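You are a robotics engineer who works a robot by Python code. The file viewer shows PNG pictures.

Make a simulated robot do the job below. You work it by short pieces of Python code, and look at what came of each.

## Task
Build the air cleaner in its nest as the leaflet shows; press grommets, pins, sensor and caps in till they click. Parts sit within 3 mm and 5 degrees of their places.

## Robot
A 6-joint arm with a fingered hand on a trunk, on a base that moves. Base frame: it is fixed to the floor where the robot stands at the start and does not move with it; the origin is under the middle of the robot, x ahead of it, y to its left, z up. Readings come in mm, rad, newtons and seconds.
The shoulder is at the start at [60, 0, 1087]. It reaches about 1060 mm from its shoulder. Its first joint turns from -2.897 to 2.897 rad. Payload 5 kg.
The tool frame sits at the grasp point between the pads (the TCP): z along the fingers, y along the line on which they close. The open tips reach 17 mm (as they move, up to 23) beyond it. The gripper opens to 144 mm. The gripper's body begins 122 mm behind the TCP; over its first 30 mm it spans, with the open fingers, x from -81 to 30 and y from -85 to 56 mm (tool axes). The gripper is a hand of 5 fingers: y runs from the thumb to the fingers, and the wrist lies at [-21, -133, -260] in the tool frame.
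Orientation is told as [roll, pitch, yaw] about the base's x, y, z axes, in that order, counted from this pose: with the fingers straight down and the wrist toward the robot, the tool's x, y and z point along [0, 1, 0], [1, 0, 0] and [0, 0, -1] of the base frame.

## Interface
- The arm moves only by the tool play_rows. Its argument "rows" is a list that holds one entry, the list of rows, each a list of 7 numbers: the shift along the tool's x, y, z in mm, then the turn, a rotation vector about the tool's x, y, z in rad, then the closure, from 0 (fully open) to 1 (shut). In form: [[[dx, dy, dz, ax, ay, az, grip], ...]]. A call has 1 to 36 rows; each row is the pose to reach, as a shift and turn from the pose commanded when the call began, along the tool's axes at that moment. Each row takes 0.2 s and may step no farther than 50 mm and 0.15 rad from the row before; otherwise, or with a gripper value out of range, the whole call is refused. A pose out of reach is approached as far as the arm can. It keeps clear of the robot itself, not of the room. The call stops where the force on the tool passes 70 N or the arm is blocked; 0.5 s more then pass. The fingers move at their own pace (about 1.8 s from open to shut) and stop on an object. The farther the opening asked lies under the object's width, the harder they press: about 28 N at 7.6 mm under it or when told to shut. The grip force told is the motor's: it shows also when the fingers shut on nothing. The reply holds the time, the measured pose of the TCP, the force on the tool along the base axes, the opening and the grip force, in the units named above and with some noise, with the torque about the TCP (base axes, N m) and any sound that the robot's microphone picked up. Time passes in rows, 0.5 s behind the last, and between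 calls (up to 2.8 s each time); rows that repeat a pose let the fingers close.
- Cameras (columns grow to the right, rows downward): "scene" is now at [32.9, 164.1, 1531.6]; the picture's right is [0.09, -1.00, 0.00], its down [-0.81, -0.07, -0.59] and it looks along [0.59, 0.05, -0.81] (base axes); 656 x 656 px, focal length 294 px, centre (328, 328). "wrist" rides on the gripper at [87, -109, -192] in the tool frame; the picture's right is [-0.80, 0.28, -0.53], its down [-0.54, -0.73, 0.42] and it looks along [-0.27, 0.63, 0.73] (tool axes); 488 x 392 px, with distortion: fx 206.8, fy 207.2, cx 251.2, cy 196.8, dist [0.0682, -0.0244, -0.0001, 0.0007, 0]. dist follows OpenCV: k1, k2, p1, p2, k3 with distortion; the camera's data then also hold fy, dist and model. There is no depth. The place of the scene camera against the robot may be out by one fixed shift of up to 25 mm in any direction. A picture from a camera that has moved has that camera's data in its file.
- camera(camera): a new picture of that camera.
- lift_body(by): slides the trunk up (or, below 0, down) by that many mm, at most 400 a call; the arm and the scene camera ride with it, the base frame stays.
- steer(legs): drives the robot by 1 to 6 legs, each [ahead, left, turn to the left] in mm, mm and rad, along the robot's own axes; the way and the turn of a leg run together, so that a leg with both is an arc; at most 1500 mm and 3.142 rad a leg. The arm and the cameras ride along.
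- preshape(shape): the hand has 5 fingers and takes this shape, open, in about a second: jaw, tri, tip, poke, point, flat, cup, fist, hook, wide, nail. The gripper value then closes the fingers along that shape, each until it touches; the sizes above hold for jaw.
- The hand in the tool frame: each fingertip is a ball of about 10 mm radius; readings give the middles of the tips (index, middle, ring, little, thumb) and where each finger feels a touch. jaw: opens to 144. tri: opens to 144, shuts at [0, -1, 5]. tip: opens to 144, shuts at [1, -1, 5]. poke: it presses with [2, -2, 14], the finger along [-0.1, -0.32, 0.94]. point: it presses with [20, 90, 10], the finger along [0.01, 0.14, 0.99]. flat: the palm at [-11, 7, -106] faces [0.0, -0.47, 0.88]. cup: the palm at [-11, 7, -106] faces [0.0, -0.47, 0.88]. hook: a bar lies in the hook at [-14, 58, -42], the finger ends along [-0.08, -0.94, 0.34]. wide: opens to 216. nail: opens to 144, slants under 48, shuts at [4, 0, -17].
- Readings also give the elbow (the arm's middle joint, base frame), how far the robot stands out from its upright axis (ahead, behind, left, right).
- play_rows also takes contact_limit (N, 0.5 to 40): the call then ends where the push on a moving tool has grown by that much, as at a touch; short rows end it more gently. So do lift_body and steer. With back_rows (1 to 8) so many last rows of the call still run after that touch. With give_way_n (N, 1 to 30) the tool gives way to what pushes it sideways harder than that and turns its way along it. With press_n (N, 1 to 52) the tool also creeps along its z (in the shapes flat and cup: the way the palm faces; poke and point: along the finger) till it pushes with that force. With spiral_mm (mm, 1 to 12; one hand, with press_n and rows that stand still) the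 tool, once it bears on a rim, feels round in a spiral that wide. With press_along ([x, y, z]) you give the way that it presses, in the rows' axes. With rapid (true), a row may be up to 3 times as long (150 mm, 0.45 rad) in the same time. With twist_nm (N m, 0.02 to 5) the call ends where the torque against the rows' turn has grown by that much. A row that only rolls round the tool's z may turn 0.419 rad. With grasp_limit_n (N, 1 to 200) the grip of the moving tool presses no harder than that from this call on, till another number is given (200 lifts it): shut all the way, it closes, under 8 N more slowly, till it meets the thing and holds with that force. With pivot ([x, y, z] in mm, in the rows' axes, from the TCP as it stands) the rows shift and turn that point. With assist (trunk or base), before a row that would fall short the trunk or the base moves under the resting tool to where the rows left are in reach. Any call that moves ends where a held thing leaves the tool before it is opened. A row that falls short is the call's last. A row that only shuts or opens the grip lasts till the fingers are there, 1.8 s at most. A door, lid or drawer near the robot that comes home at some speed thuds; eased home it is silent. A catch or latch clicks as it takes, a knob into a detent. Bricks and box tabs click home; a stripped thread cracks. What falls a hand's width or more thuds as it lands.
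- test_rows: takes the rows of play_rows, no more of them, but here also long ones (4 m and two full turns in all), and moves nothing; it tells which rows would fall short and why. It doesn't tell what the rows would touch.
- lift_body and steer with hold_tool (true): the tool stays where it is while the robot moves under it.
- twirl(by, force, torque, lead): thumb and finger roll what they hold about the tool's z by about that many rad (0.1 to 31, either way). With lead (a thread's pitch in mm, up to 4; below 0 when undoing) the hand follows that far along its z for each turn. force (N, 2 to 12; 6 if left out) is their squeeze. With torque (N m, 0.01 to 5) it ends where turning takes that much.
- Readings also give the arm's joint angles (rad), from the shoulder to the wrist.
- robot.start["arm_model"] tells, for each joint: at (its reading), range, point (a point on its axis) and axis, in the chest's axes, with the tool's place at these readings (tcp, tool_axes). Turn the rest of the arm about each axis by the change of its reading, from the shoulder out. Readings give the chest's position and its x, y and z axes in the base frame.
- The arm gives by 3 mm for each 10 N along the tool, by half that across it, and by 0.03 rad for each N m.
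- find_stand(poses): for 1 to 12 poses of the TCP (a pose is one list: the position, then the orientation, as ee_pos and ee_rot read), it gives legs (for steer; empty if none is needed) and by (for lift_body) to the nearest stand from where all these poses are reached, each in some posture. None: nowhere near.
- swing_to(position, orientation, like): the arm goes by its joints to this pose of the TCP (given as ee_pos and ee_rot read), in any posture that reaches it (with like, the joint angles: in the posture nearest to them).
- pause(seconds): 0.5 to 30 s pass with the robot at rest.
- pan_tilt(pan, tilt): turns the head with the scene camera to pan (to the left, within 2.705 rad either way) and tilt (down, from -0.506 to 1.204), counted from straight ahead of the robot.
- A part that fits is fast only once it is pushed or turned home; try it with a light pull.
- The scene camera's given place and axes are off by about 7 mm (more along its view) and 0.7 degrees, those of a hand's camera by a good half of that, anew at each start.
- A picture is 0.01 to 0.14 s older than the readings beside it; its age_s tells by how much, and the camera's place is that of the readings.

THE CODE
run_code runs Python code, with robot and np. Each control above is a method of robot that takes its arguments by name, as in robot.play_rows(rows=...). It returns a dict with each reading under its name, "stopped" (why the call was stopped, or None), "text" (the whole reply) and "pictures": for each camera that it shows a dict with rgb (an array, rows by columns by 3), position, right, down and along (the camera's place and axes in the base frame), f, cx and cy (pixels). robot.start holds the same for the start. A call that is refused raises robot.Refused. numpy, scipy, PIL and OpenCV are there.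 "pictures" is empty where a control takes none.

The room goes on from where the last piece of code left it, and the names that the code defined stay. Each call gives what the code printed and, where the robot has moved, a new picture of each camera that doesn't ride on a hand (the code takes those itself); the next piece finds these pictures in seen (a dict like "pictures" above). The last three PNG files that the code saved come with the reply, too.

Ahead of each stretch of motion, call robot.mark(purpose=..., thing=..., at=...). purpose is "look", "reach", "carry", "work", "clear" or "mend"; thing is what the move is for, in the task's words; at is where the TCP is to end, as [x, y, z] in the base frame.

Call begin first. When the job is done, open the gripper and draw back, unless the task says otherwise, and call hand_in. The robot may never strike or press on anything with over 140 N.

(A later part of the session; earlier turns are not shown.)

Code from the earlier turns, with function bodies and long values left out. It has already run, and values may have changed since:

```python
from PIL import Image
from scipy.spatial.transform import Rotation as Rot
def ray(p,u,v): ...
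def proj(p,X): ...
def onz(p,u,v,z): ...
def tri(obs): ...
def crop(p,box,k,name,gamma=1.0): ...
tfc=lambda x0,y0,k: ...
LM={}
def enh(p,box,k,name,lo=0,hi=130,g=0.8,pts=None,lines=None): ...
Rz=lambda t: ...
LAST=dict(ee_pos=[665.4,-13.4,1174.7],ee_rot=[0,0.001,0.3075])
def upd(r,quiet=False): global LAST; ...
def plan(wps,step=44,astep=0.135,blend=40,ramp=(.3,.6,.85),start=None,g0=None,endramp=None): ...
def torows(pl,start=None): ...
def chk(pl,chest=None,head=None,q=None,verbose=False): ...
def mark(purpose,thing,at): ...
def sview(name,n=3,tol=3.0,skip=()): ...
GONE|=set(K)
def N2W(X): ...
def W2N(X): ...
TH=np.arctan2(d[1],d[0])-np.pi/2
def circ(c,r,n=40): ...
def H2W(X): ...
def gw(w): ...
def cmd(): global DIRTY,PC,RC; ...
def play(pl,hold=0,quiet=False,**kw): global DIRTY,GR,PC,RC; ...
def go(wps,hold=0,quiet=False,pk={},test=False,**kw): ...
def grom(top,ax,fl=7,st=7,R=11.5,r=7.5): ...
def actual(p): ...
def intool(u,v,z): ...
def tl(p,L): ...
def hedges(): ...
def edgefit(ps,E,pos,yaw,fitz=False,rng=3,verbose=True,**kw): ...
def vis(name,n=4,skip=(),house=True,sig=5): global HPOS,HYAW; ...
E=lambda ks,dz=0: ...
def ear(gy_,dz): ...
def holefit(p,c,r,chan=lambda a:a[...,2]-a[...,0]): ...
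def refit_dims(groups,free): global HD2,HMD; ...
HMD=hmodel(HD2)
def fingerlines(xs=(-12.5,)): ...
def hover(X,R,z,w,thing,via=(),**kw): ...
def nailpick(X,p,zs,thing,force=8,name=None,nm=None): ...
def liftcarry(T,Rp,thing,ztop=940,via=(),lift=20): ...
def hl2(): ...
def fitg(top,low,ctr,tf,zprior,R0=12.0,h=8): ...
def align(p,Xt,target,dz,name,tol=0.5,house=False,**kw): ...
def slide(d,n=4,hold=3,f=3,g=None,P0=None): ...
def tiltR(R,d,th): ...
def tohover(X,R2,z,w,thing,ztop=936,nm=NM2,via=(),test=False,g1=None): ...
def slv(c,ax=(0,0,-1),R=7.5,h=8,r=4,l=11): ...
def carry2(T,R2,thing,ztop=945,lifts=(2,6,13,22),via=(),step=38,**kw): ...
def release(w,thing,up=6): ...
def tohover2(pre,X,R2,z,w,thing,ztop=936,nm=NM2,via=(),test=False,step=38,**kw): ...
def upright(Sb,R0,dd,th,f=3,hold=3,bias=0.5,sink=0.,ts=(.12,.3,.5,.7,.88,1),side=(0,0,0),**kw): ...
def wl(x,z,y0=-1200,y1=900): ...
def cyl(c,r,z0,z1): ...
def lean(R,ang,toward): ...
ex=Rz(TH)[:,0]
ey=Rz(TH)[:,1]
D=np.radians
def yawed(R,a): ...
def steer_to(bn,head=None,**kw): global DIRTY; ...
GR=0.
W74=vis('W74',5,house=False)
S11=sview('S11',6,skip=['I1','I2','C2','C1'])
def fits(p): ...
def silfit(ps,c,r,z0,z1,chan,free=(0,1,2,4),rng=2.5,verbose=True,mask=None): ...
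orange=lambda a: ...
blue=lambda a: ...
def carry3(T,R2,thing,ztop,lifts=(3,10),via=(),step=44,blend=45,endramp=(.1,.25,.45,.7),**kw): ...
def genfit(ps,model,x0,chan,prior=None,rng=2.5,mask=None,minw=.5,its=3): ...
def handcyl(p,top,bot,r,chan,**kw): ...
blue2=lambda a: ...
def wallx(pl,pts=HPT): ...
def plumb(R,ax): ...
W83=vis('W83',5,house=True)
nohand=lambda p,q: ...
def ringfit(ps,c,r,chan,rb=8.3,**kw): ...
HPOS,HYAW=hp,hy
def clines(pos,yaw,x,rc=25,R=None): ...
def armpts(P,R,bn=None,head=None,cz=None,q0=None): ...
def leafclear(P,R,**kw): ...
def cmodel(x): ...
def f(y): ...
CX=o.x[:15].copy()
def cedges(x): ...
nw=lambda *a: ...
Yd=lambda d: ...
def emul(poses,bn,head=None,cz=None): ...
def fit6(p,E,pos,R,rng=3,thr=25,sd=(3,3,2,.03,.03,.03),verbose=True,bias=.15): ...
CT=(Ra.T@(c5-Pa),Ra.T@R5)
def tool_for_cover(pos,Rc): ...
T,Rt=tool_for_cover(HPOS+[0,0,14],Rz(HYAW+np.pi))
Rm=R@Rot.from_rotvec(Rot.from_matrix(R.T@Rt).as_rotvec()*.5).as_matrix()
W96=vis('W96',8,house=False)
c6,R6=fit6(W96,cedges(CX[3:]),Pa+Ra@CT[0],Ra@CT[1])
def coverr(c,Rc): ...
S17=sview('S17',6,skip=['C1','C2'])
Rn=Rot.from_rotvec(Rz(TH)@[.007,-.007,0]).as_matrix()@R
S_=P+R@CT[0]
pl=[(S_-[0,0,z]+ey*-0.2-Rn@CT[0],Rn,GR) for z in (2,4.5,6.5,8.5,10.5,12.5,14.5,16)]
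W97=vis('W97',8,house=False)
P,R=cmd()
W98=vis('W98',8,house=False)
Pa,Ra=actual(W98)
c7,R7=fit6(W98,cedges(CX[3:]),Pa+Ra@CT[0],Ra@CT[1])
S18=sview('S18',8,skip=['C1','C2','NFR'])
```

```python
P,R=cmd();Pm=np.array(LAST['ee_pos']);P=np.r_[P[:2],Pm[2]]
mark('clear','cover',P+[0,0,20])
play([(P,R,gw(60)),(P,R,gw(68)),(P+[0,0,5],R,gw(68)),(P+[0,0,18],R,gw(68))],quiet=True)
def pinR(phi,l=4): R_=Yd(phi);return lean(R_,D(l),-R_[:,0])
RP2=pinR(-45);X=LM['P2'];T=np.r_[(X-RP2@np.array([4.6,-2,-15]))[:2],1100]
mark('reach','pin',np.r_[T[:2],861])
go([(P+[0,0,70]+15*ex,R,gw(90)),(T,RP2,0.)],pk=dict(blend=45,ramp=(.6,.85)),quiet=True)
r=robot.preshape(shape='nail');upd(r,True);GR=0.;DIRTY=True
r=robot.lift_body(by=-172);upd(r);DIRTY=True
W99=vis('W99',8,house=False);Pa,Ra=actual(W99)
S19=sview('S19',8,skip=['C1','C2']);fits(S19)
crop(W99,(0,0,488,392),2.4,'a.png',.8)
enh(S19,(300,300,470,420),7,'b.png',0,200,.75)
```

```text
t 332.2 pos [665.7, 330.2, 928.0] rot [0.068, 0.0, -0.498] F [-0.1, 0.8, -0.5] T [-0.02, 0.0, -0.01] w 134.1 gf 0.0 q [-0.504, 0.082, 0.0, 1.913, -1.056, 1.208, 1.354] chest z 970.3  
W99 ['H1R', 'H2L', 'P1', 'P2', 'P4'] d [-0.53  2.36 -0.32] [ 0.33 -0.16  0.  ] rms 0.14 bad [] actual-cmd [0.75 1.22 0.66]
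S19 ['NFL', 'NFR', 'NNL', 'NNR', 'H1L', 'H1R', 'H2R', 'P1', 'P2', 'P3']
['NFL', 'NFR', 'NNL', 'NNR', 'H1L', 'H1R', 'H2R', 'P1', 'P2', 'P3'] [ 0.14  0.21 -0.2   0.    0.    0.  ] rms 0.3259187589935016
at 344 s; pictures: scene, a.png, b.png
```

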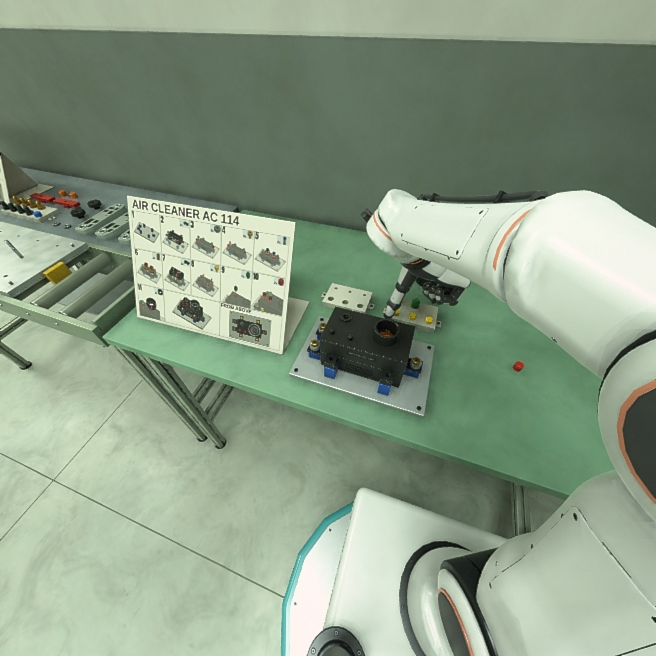

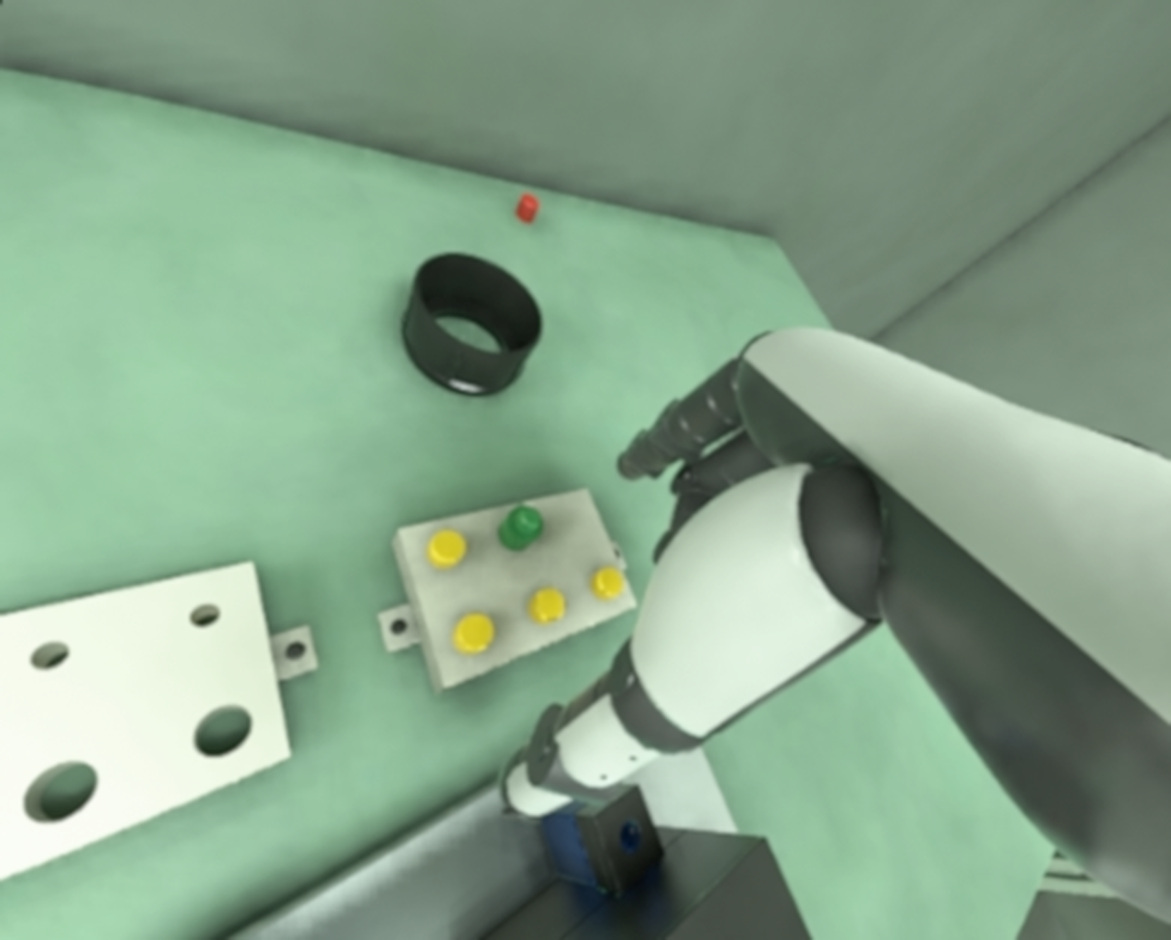

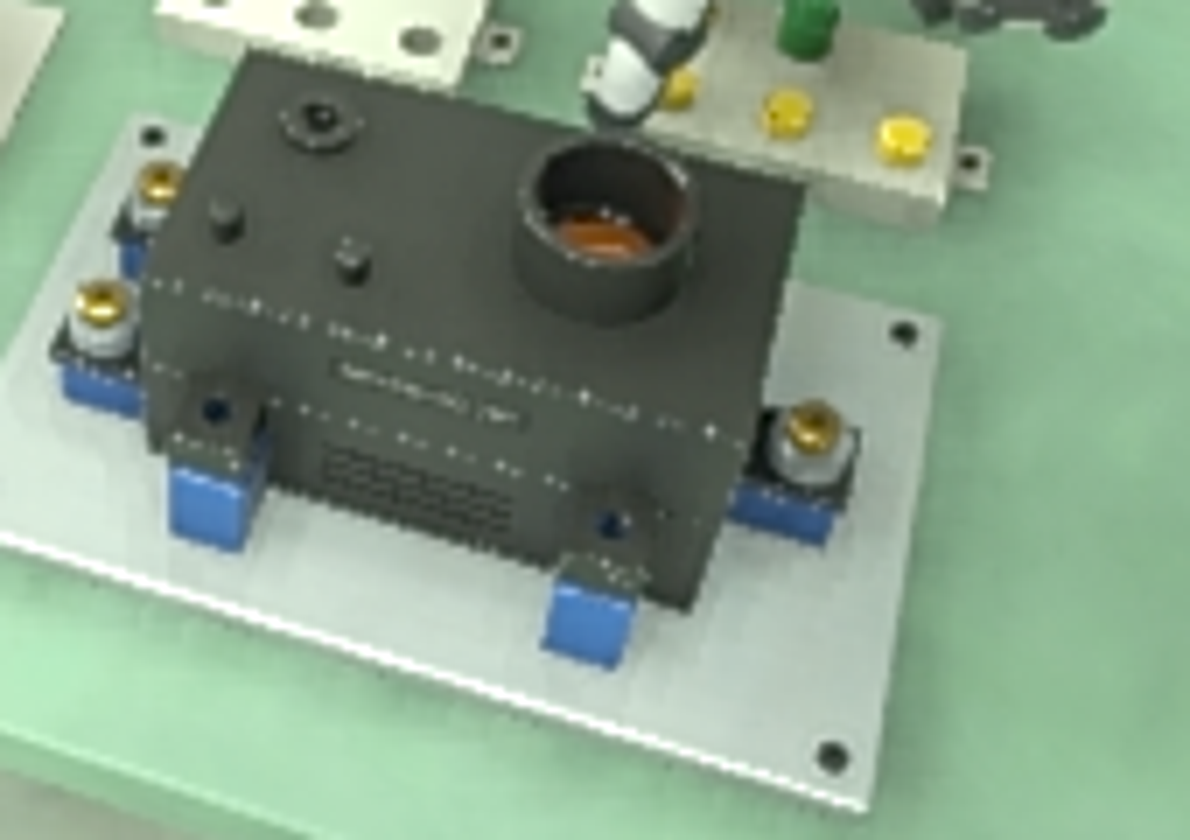

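```python
CPOS=HPOS+[0,0,2.75];CYAW=HYAW+np.pi
cpS,cyS=edgefit([S19],cedges(CX[3:]),CPOS,CYAW,fitz=False)
C2W=lambda X:np.atleast_2d(X)@Rz(CYAW).T+CPOS
ear=lambda su,sv,z:C2W([[su*48.3,sv*49.84,z],[su*48.3,sv*76.26,z],[su*72,sv*76.26,z],[su*72,sv*49.84,z]])
a=enh(W99,(215,310,345,392),9,None,0,110,.75,lines=[ear(1,1,2.72),ear(1,1,-2.75),circ(C2W([60,63.1,2.72])[0],4)]+clines(CPOS,CYAW,CX[3:])[:1]);b=enh(W99,(215,310,345,392),9,None,0,110,.75)
M=Image.new('RGB',(1170,1476));M.paste(a,(0,0));M.paste(b,(0,738));M.save('a.png')
yel=lambda a:(a[...,0]+a[...,1])/2-a[...,2];grn=lambda a:a[...,1]-a[...,0]
PIN={k:silfit([W99,W83,W74,W96],LM[k],8.5,867.6,875.6,yel,free=(0,1,2,4)) for k in ('P1','P2','P4')};PIN['P3']=silfit([W83,W74,W96],LM['P3'],8.5,867.6,875.6,yel)
enh(W99,(160,195,270,290),10,'b.png',0,255,1,lines=sum([cyl(c,c[2],c[3],c[4]) for c in PIN.values()],[]))
```

```text
edgefit n [108] nest [  1.39   0.27 913.55] yaw 3139.1 bias 0.02 med 0.13 sd [0.25 0.12 0.02]
cyl [654.95 375.93   7.76 867.6  879.54] nest [160.15 -39.59] n 187 med 0.28
cyl [667.01 335.73   7.83 867.6  879.48] nest [160.15 -81.57] n 205 med 0.29
cyl [698.16 388.86   7.76 867.6  879.5 ] nest [205.26 -39.62] n 209 med 0.26
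cyl [679.38 295.44   8.27 867.6  877.9 ] nest [ 160.43 -123.7 ] n 150 med 0.22
at 344 s; pictures: a.png, b.png
```

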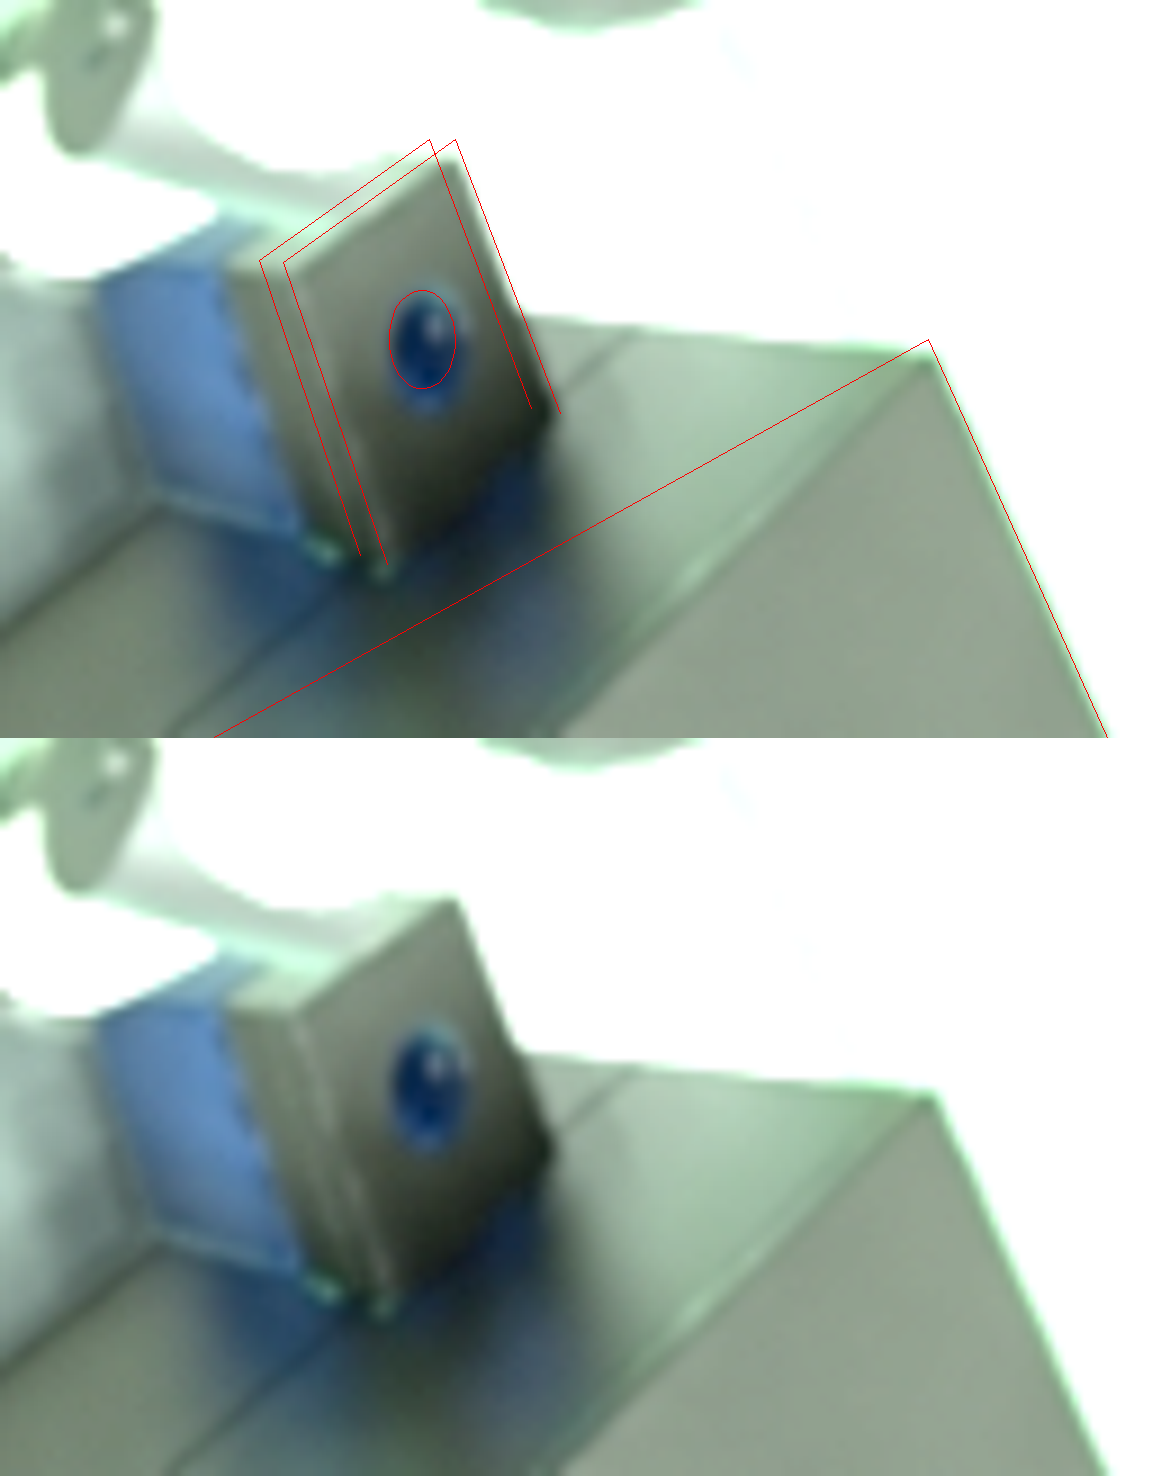

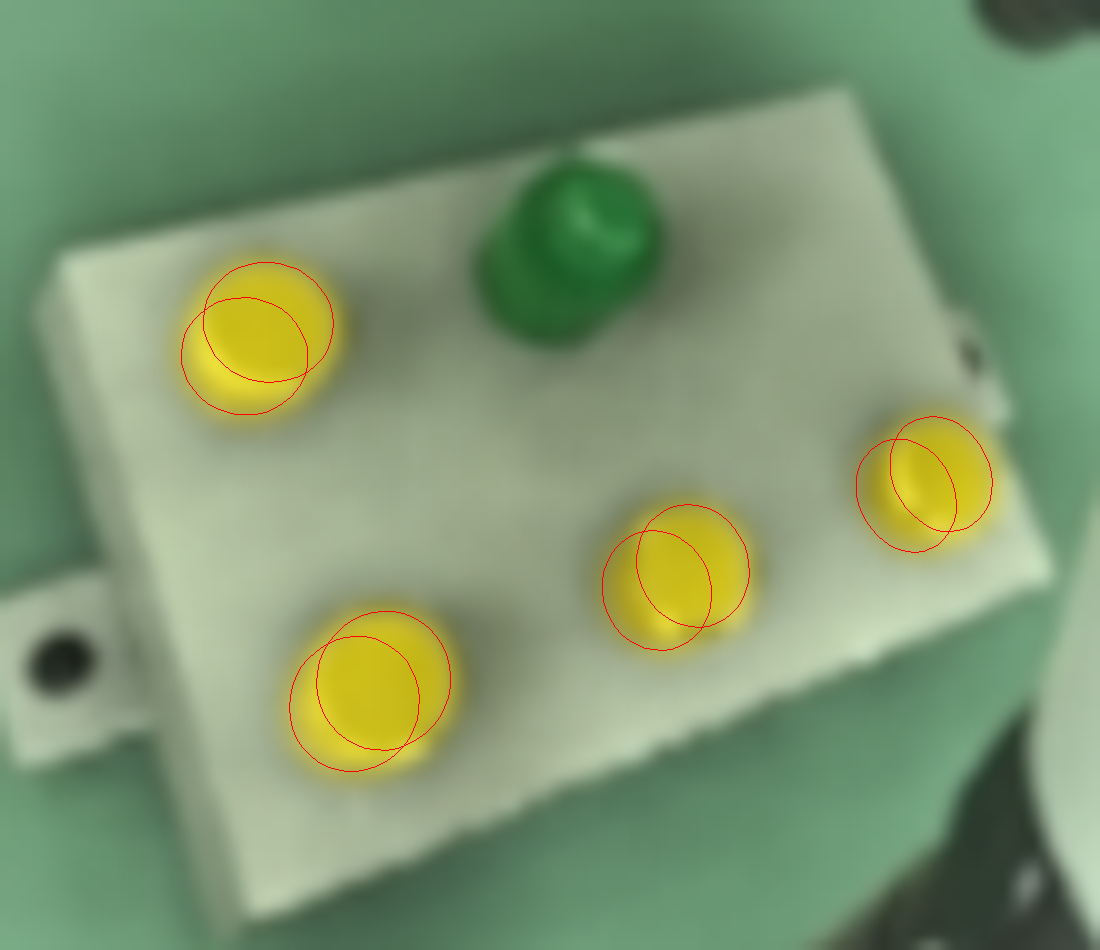

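```python
tf=tfc(160,195,10);t83=tfc(0,0,2.5);t74=tfc(0,0,2.2);t96=tfc(40,130,4.2)
for a_,b_,c_,d_ in (((62,258),(250,294),(76,390),(520,76)),((848,88),(470,389),(302,470),(772,70))):
    X_,e_=tri([(W99,*tf(*a_)),(W83,*t83(*b_)),(W74,*t74(*c_)),(W96,*t96(*d_))]);print(W2N(X_),e_)
PIN={k:silfit([W99,W83,W74,W96] if k!='P3' else [W83,W74,W96],LM[k],8.3,870.6,878.6,yel,free=(0,1,2,3,4)) for k in ('P1','P2','P3','P4')}
sn=N2W([204.5,-81.5,0])[0]
M=Image.new('RGB',(1500,500))
for i,p in enumerate((W99,W83,W74)):
    u,v=proj(p,np.r_[sn[:2],880])[0].astype(int);M.paste(enh(p,(u-17,v-17,u+18,v+18),14,None,0,200,.8,lines=cyl(sn,9,870.6,886)+cyl(sn,5,886,895)),(500*i,0))
M.save('a.png')
```

```text
[223.99 -21.8  867.63] [0.9, 0.3, 0.6, 1.4]
[ 222.55 -141.73  871.5 ] [1.3, 1.0, 0.4, 1.9]
cyl [654.61 375.87   8.37 871.12 878.72] nest [159.81 -39.55] n 181 med 0.20
cyl [666.82 335.54   8.36 870.82 878.46] nest [159.92 -81.69] n 200 med 0.20
cyl [678.78 295.23   8.62 871.11 878.08] nest [ 159.8  -123.74] n 150 med 0.15
cyl [697.77 388.8    8.28 870.35 878.92] nest [204.86 -39.56] n 202 med 0.14
at 344 s; pictures: a.png
```

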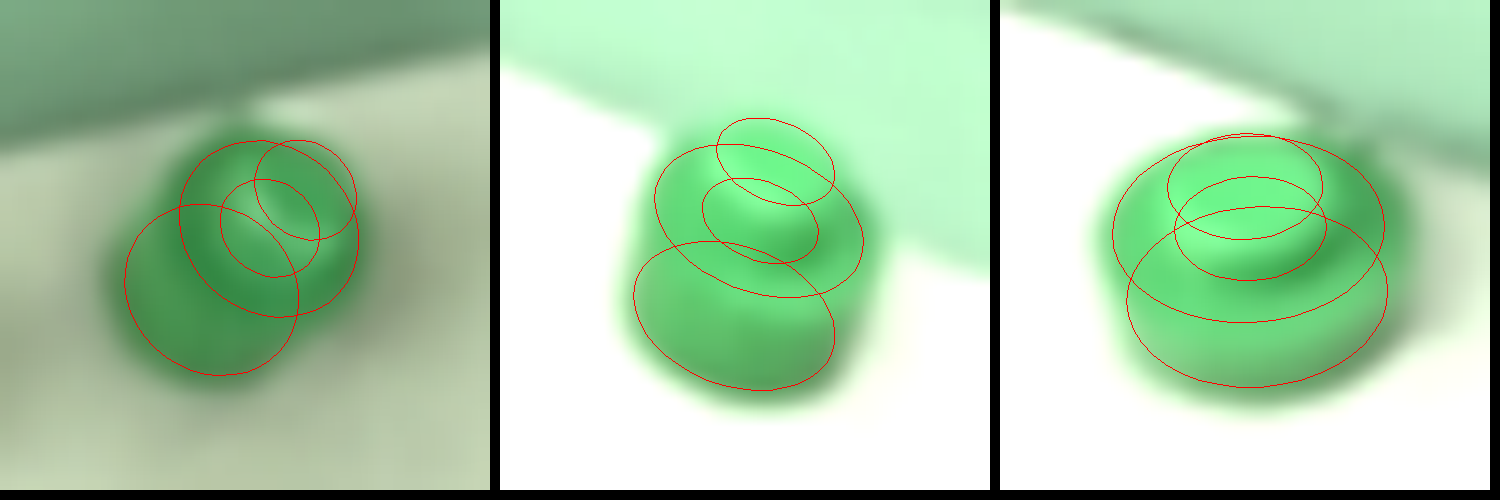

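```python
Pa74,Ra74=actual(W74)
for (u,v),x_ in (((652,212),-35),((730,203),-53),((690,130),-35),((748,130),-53)):
    o_,d_=ray(S11,*tfc(390,220,5)(u,v));o_=Ra74.T@(o_-Pa74);d_=Ra74.T@d_;print(o_+d_*(x_-o_[0])/d_[0])
NT=np.array([4.6,-2.0,-11])   # middle of a pinched head
def pinhover(k,R2,z=884): return np.r_[(np.r_[PIN[k][:2],0]-R2@NT)[:2],z]
T=pinhover('P2',RP2);P,R=cmd();mark('reach','pin',np.r_[T[:2],864])
pl=plan([(T+[0,0,22],RP2,gw(40)),(T,None,gw(27))],start=(P,R),blend=10,step=20,ramp=(.4,.7),endramp=(.3,.6));print(len(pl));play(pl,hold=1)
W100=vis('W100',6,house=False,skip=['P2']);Pa,Ra=actual(W100)
c=silfit([W100],PIN['P2'],8.4,870.8,878.6,yel,free=(0,1),mask=lambda p,q:q[1]<242)
enh(W100,(200,190,290,280),10,'a.png',0,255,1,lines=cyl(c,8.4,870.8,878.6))
```

```text
[-35.   -29.15 -61.84]
[-53.   -42.4  -80.41]
[-35.   -10.66 -85.51]
[-53.    -0.97 -85.57]
9
t 346.5 pos [666.5, 332.0, 885.7] rot [0.068, 0.0, -0.498] F [0.0, 0.3, 0.9] T [-0.02, 0.03, 0.03] w 26.7 gf 0.1 q [-0.503, 0.133, 0.0, 1.963, -1.072, 1.115, 1.463] chest z 970.2  
  >> ["joints allow a turn about the tool's z of: [2.793, -0.698]"]
   err [-0.27  0.77  1.7 ] [-1.59  0.86 -3.91] tips [4.1, 16.6, -18.3] [2.5, -24.9, -20.2]
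W100 ['H1R', 'H2L', 'P1', 'P4'] d [ 0.96  0.85 -0.18] [ 0.02 -0.29  0.33] rms 0.20 bad [] actual-cmd [0.69 1.62 1.52]
cyl [666.82 335.17   8.4  870.8  878.6 ] nest [159.82 -82.05] n 20 med 0.07
at 346 s; pictures: scene, a.png
```

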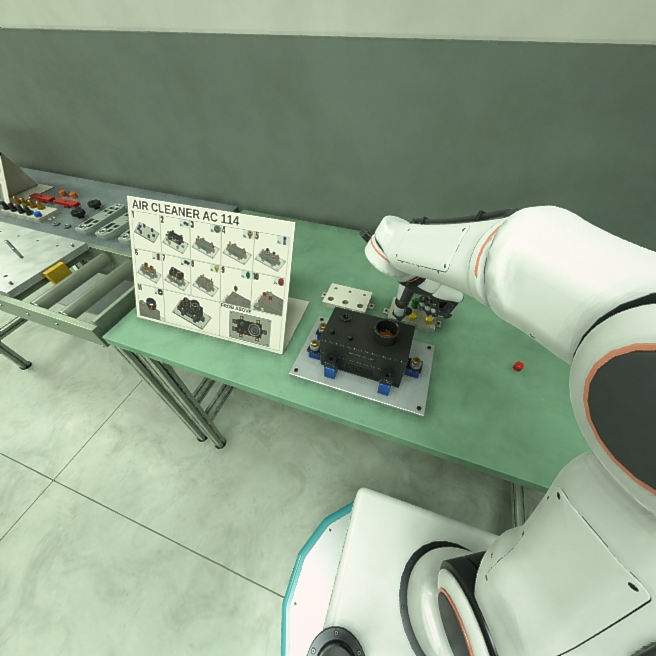

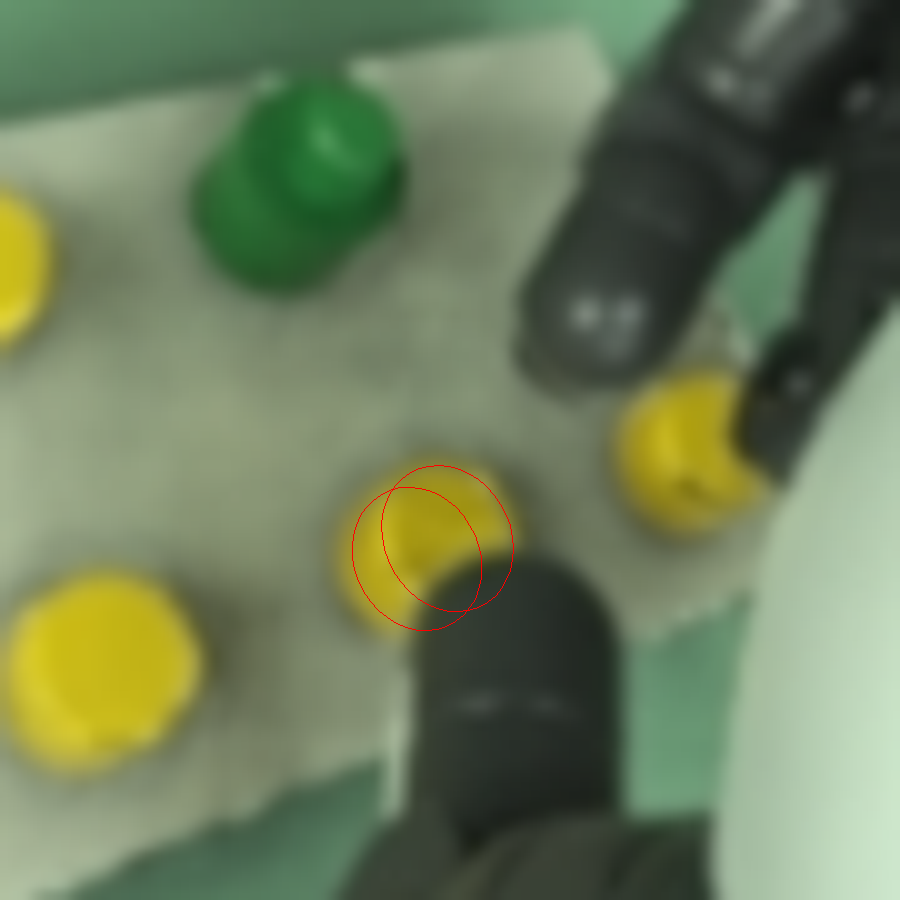

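```python
print(intool(*tfc(200,190,10)(560,400),-5.3),intool(*tfc(215,200,12)(505,322),-5.3))
nailpick(np.r_[PIN['P2'][:2],875],W100,870.8,'pin',force=8,nm=np.array([4.6,-2.6,-11]))
GONE.add('P2')
W101=vis('W101',6,house=False);Pa,Ra=actual(W101);print(Ra.T@(np.r_[PIN['P2'][:2],878.6]-Pa))
enh(W101,(216,214,276,264),16,'a.png',0,255,1,lines=cyl(PIN['P2'],8.4,870.8,878.6))
```

```text
[-0.91 13.83 -5.3 ] [-0.98 18.31 -5.3 ]
t 349.4 pos [666.7, 330.0, 861.8] rot [0.068, 0.0, -0.498] F [-1.7, 0.8, 1.4] T [0.0, -0.03, 0.02] w 12.9 gf 5.4 q [-0.499, 0.159, 0.0, 1.993, -1.086, 1.066, 1.525] chest z 970.2  
  >> ['mean force: [0.15, -0.44, 1.98]', 'touch: [[6.3, 7.0, -15.5], -, -, -, [4.3, -11.3, -16.0]]', "joints allow a turn about the tool's z of: [2.793, -0.698]"]
   err [ 0.1   0.69 -6.6 ] [-1.59  0.86 -3.91] tips [3.7, 14.5, -16.2] [3.1, -19.3, -18.6]
W101 ['H1R', 'H2L', 'P1', 'P4'] d [0.73 1.45 1.27] [ 0.36 -0.29 -0.09] rms 0.21 bad [] actual-cmd [0.68 1.2  1.11]
[  4.34  -2.48 -15.27]
at 349 s; pictures: scene, a.png
```

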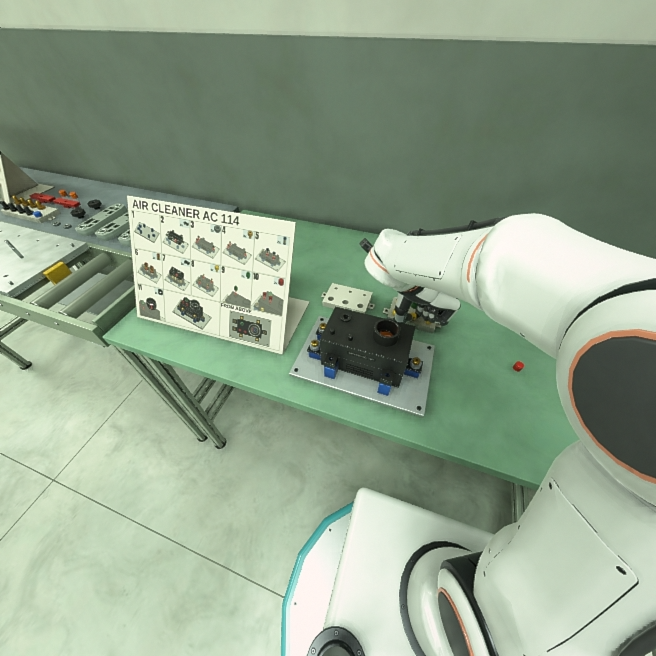

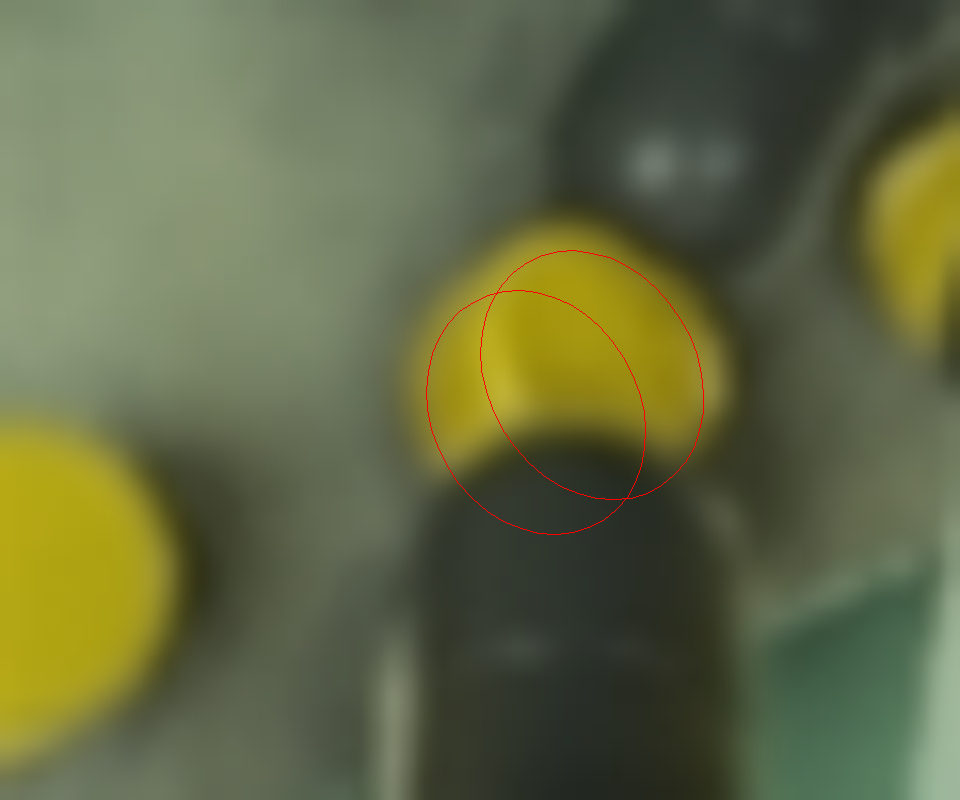

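```python
EZ=917.8
def earhole(k): 
    X=H2W(HMD[k])[0];X[2]=EZ;return X
EARS={'NR':'pNL','NL':'pFL','FL':'pFR','FR':'pNR'}
print({k:W2N(earhole(v)).round(1) for k,v in EARS.items()})
hN=earhole(EARS['NR']);assert W2N(hN)[0]<0 and W2N(hN)[1]<0
Rt=pinR(-90,17);Ss=np.array([3,-2,17]);T=hN+ex*1.0+[0,0,4]-Rt@Ss
def pincarry(T,Rt,thing='pin',ztop=1012,via=(),test=False,**kw):
    P,R=cmd();pl=[(P+[0,0,z],R,GR) for z in (2,6,13,22,34)]
    pl+=plan([(np.r_[P[:2],ztop-15],R)]+list(via)+[(np.r_[T[:2],ztop+8],Rt),(T,None)],start=pl[-1][:2],blend=[55]+[60]*len(via)+[25],step=42,ramp=(.45,.7),endramp=(.1,.25,.45,.7))
    chk(pl);t=robot.test_rows(rows=[torows(pl,cmd())])['text'].split('\n')[0];print(t,'leaf',np.array([leafclear(P_,R_)[2:] for P_,R_,g in pl]).min(0).round(),'cover',covclear(pl))
    if test: return pl
    assert 'every' in t
    mark('carry',thing,T);return play(pl,hold=1,**kw)
NPT=np.array([[4.5,-2,18,5],[4.5,-2,-6,10],[4.5,13,-16,10],[6,39,-20,10],[10,64,-50,12],[17,50,-100,14],[3,-18,-18,11],[2,-50,-24,13],[2,-66,-55,16],[5,-50,-110,30],[-13,25,-48,11],[-35,25,-50,11],[-55,20,-60,11],[-13,-10,-60,11],[87,-109,-192,35],[30,56,-122,0],[30,-85,-122,0],[-81,56,-122,0],[-81,-85,-122,0]],float)
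def covclear(pl,pts=NPT):
    best=(1e9,)
    for i,(P,R,g) in enumerate(pl):
        Q=W2N(P+pts[:,:3]@R.T)
        d1=np.linalg.norm(np.clip(np.abs(Q-[0,0.5,909])-[50,90,46.5],0,None),axis=1)
        d2=np.hypot(np.clip(np.hypot(Q[:,0],Q[:,1]+34)-25,0,None),np.clip(Q[:,2]-985,0,None))
        d=np.minimum(d1,d2)-pts[:,3];j=d.argmin()
        if d[j]<best[0]: best=(round(float(d[j]),1),i,int(j))
    return best
pl=pincarry(T,Rt,test=True);print([covclear([q])[0] for q in pl])
```

```text
{'NR': array([-62.5, -59.5, 917.8]), 'NL': array([-62.6,  60.4, 917.8]), 'FL': array([ 63.6,  60.4, 917.8]), 'FR': array([ 63.6, -59.5, 917.8])}
n 18 maxerr 0.0 q end [-1.   -0.14  0.    2.17 -1.16  1.93  2.19] min|q5| 1.06 max q3 2.17 min q3 1.84 maxstep 0.15
every row is in reach leaf [552. 220. 117.] cover (4.8, 14, 0)
[24.5, 28.5, 35.5, 43.5, 44.4, 46.1, 58.5, 68.4, 56.2, 36.4, 26.2, 8.6, 17.7, 25.2, 4.8, 4.8, 4.8, 4.8]
at 349 s; pictures: scene
```

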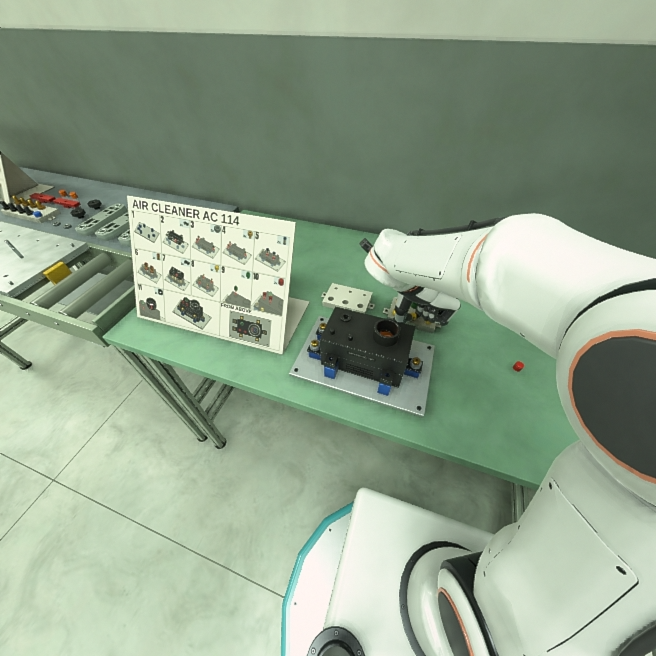

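```python
def pincarry(T,Rt,out,thing='pin',ztop=1012,via=(),test=False,**kw):
    P,R=cmd();pl=[(P+[0,0,z],R,GR) for z in (2,6,13,22,34)]
    pl+=plan([(np.r_[P[:2],ztop-15],R)]+list(via)+[(np.r_[T[:2],ztop]+out*22,Rt),(T+out*5+[0,0,14],None),(T,None)],start=pl[-1][:2],blend=[55]+[60]*len(via)+[28,7],step=42,ramp=(.45,.7),endramp=(.1,.25,.45,.7))
    chk(pl);t=robot.test_rows(rows=[torows(pl,cmd())])['text'].split('\n')[0];print(t,'leaf',np.array([leafclear(P_,R_)[2:] for P_,R_,g in pl]).min(0).round(),'cover',[covclear([q])[0] for q in pl])
    if test: return pl
    assert 'every' in t
    mark('carry',thing,T);return play(pl,hold=1,**kw)
pincarry(T,Rt,-ex,via=[(nw(30,-82,1012),pinR(-72,12))])
W102=vis('W102',10,house=False);Pa,Ra=actual(W102);print('hole in tool',Ra.T@(hN-Pa))
enh(W102,(206,204,276,274),14,'a.png',0,170,.8,lines=[circ(hN,4.2)])
crop(W102,(0,0,488,392),2.2,'b.png',.7)
```

```text
n 19 maxerr 0.0 q end [-1.   -0.14  0.    2.17 -1.16  1.93  2.19] min|q5| 1.06 max q3 2.17 min q3 1.85 maxstep 0.14
every row is in reach leaf [552. 220. 117.] cover [24.5, 28.5, 35.5, 43.5, 44.4, 45.7, 56.4, 68.1, 63.6, 44.7, 32.8, 19.3, 11.8, 30.2, 28.6, 14.2, 9.3, 6.1, 4.8]
t 353.6 pos [441.1, 288.4, 938.2] rot [0.297, -0.001, -1.278] F [0.1, 0.1, 0.6] T [0.0, 0.02, -0.02] w 10.9 gf 8.0 q [-1.002, -0.141, 0.0, 2.168, -1.166, 1.93, 2.19] chest z 970.1  
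  >> ['touch: [[6.0, 5.8, -15.3], -, -, -, [4.1, -11.5, -14.9]]', "joints allow a turn about the tool's z of: [1.396, -1.047]"]
   err [-0.29 -0.58  1.02] [-0.87 -0.57  1.49] tips [3.7, 14.5, -16.2] [3.1, -19.3, -18.6]
W102 ['H2L', 'P1', 'P3', 'P4', 'C1'] d [ 0.63  1.55 -0.08] [ 1.1  -0.47 -0.13] rms 0.27 bad [] actual-cmd [0.34 0.97 0.94]
hole in tool [-0.01 -1.17 21.26]
at 354 s; pictures: scene, a.png, b.png
```

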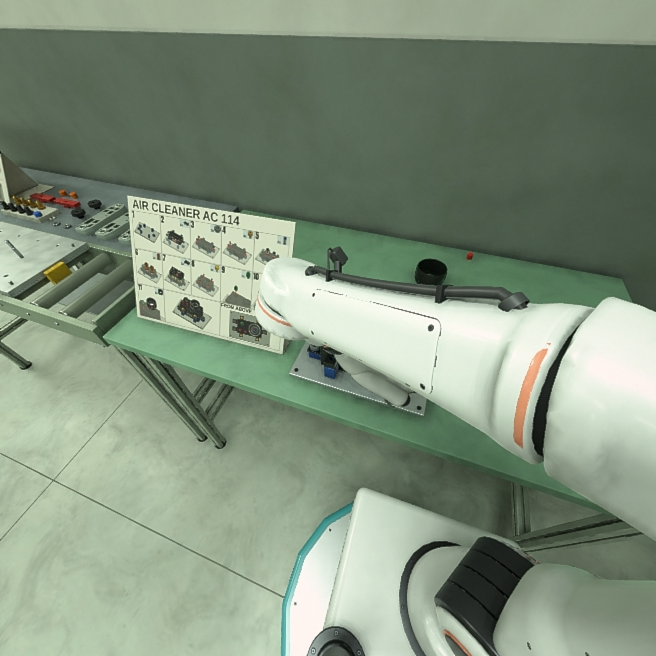

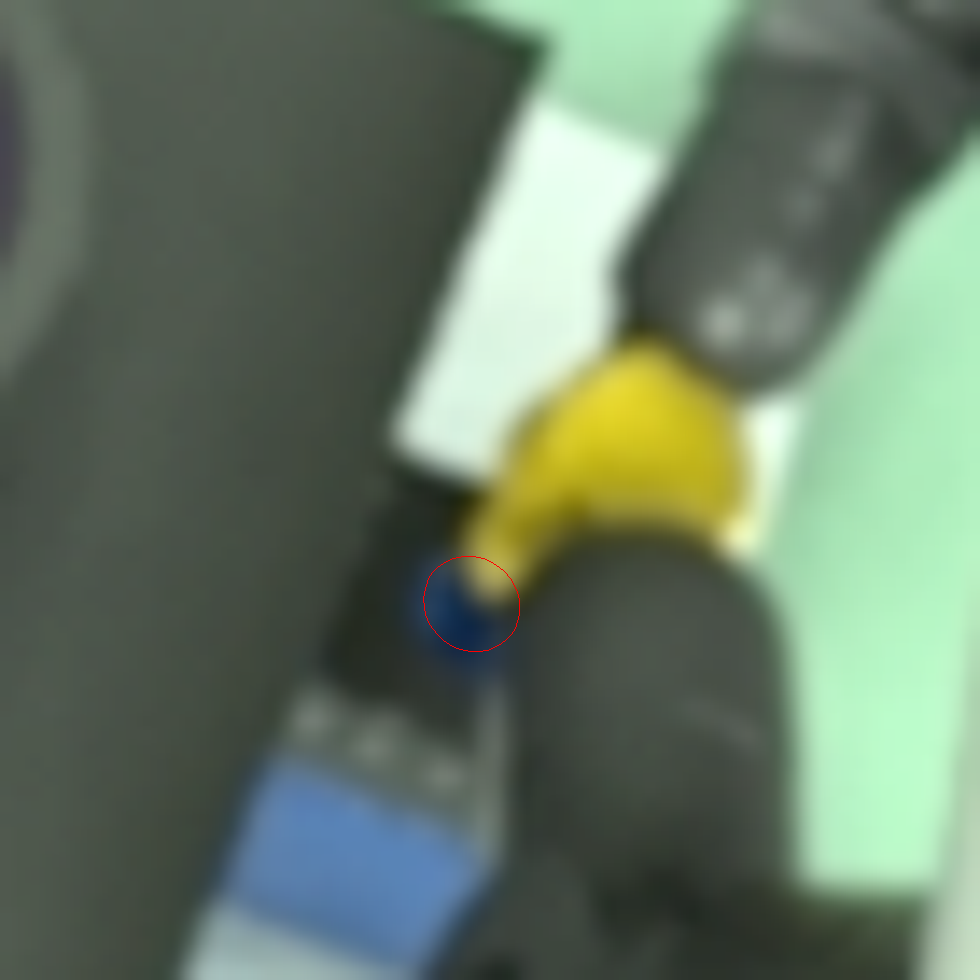

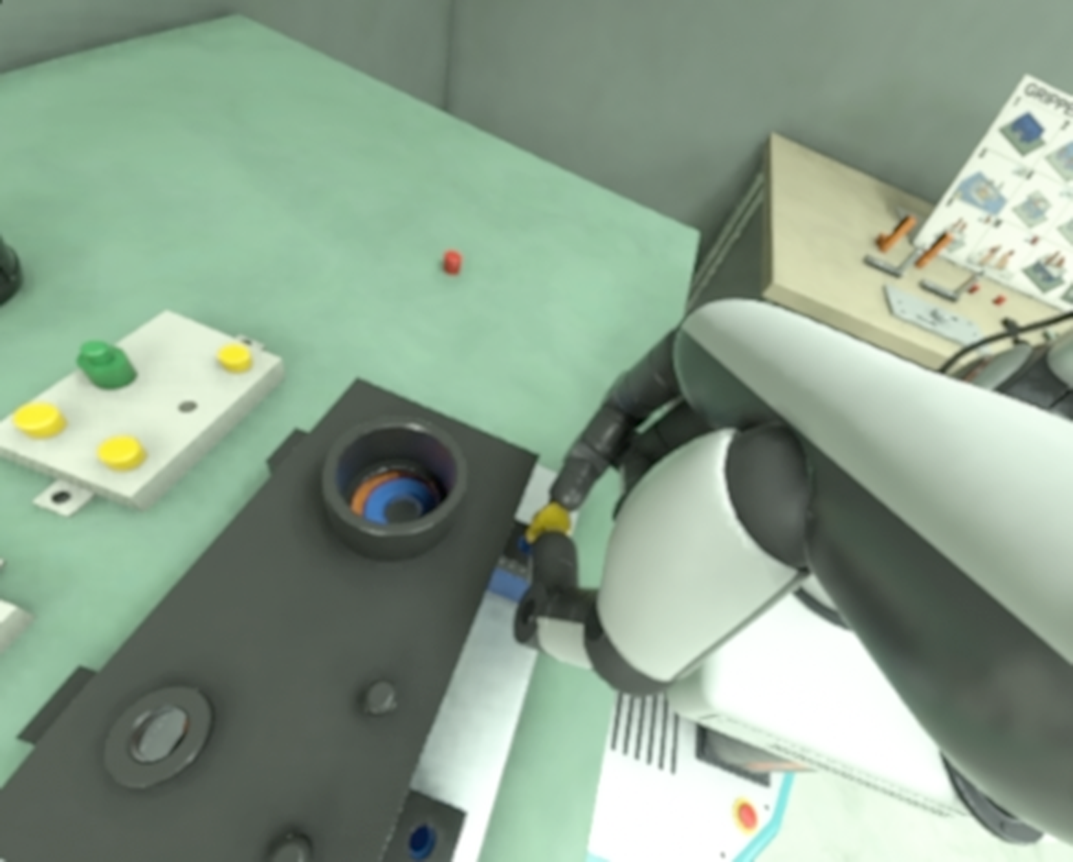

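```python
tf=tfc(206,204,14)
print([intool(*tf(503,555),z) for z in (7,9,11)],[intool(*tf(655,450),z) for z in (-15.7,)])
for z in (916,917,918): print(z,W2N(onz(W102,*tf(462,620),z)))
cpw,cyw=edgefit([W102],cedges(CX[3:]),CPOS,CYAW,fitz=True)
print(W2N(cpw+Rz(cyw)@[59.97,-63.09,2.72]))
def pinl(top,tip,R=9.1,r=3.7): ax=(tip-top)/np.linalg.norm(tip-top);return grom(top,ax,8,np.linalg.norm(tip-top)-8,R,r)
c=intool(*tf(652,450),-15.7);s=intool(*tf(505,555),9)
enh(W102,(226,219,266,259),25,'a.png',0,200,.8,lines=tl(W102,pinl(c,s))+[circ(onz(W102,*tf(462,620),917),4.3)])
```

```text
[array([ 4.7 , -3.47,  7.  ]), array([ 3.87, -2.39,  9.  ]), array([ 3.05, -1.32, 11.  ])] [array([  5.34,  -1.75, -15.7 ])]
916 [-62.39 -58.67 916.  ]
917 [-62.3 -58.2 917. ]
918 [-62.21 -57.73 918.  ]
edgefit n [165] nest [ -0.17   1.11 914.44] yaw 3143.3 bias 0.07 med 0.15 sd [0.07 0.06 0.23]
[-63.16 -58.97 917.16]
at 354 s; pictures: a.png
```

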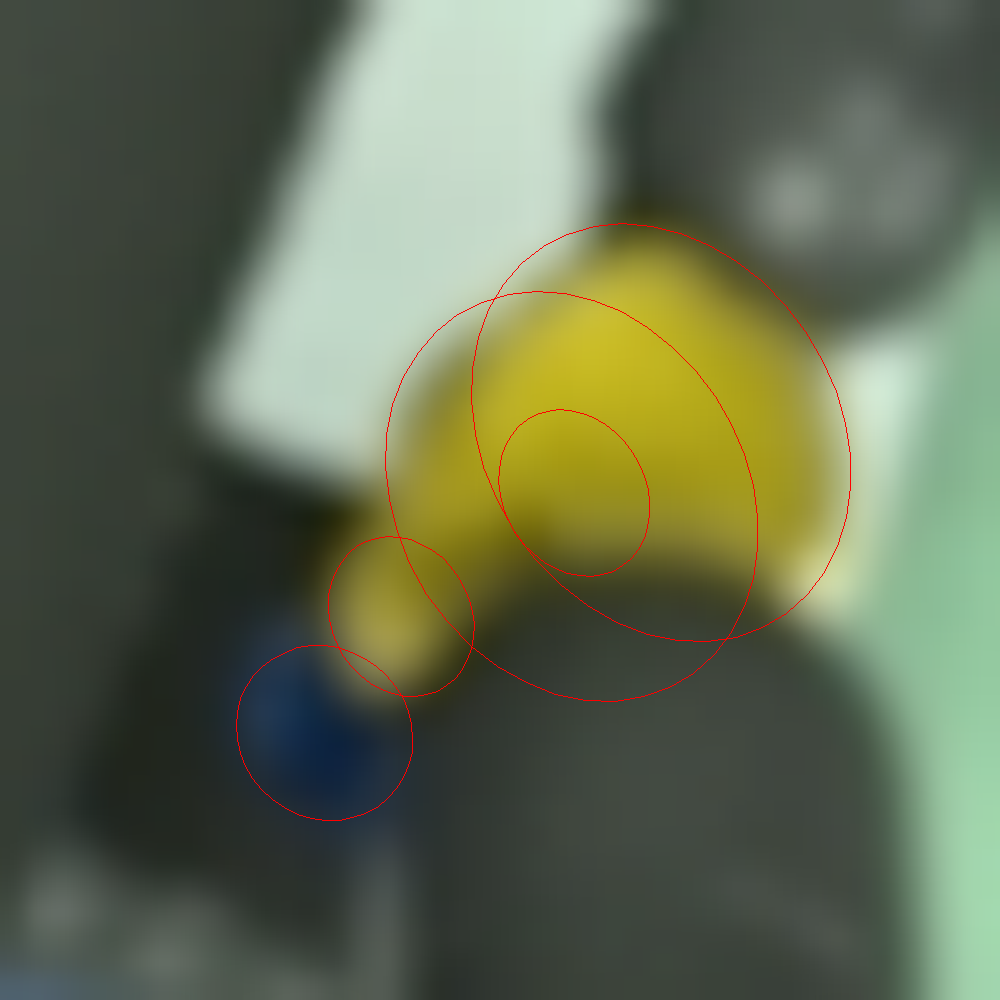

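```python
EZ=917.0;hN=nw(-62.6,-58.4,EZ);s=np.array([3.9,-2.4,9.])
d=hN+ex*0.8+[0,0,2.2]-(Pa+Ra@s);P,R=cmd();print(d);mark('carry','pin',P+d)
play([(P+d*[.6,.6,.35],R,GR),(P+d*[1,1,.75],R,GR),(P+d,R,GR)],hold=1,contact_limit=3)
W103=vis('W103',10,house=False);Pa,Ra=actual(W103);print('tip-hole',Rz(-TH)@(Pa+Ra@s-hN))
enh(W103,(226,219,266,259),25,'a.png',0,200,.8,lines=tl(W103,pinl(c,s))[3:]+[circ(hN,4.3)])
```

```text
[  0.61   0.09 -11.46]
t 354.6 pos [443.5, 287.9, 926.2] rot [0.296, -0.002, -1.277] F [0.1, -0.7, -0.2] T [-0.03, -0.01, 0.02] w 10.9 gf 8.4 q [-0.997, -0.129, 0.0, 2.185, -1.148, 1.892, 2.218] chest z 970.1  
  >> ['touch: [[6.5, 5.9, -16.5], -, -, -, [4.6, -11.9, -15.2]]', "joints allow a turn about the tool's z of: [1.396, -1.047]"]
   err [ 1.5  -1.17  0.48] [-2.12  0.1   2.49] tips [3.7, 14.5, -16.2] [3.1, -19.3, -18.6]
W103 ['H1L', 'H2L', 'P1', 'P3', 'C1'] d [ 1.37  1.12 -0.49] [-3.75 -1.15  0.04] rms 1.10 bad ['H1L', 'H2L'] actual-cmd [ 2.87 -0.05 -0.  ]
tip-hole [ 2.91 -1.73  1.23]
at 355 s; pictures: scene, a.png
```

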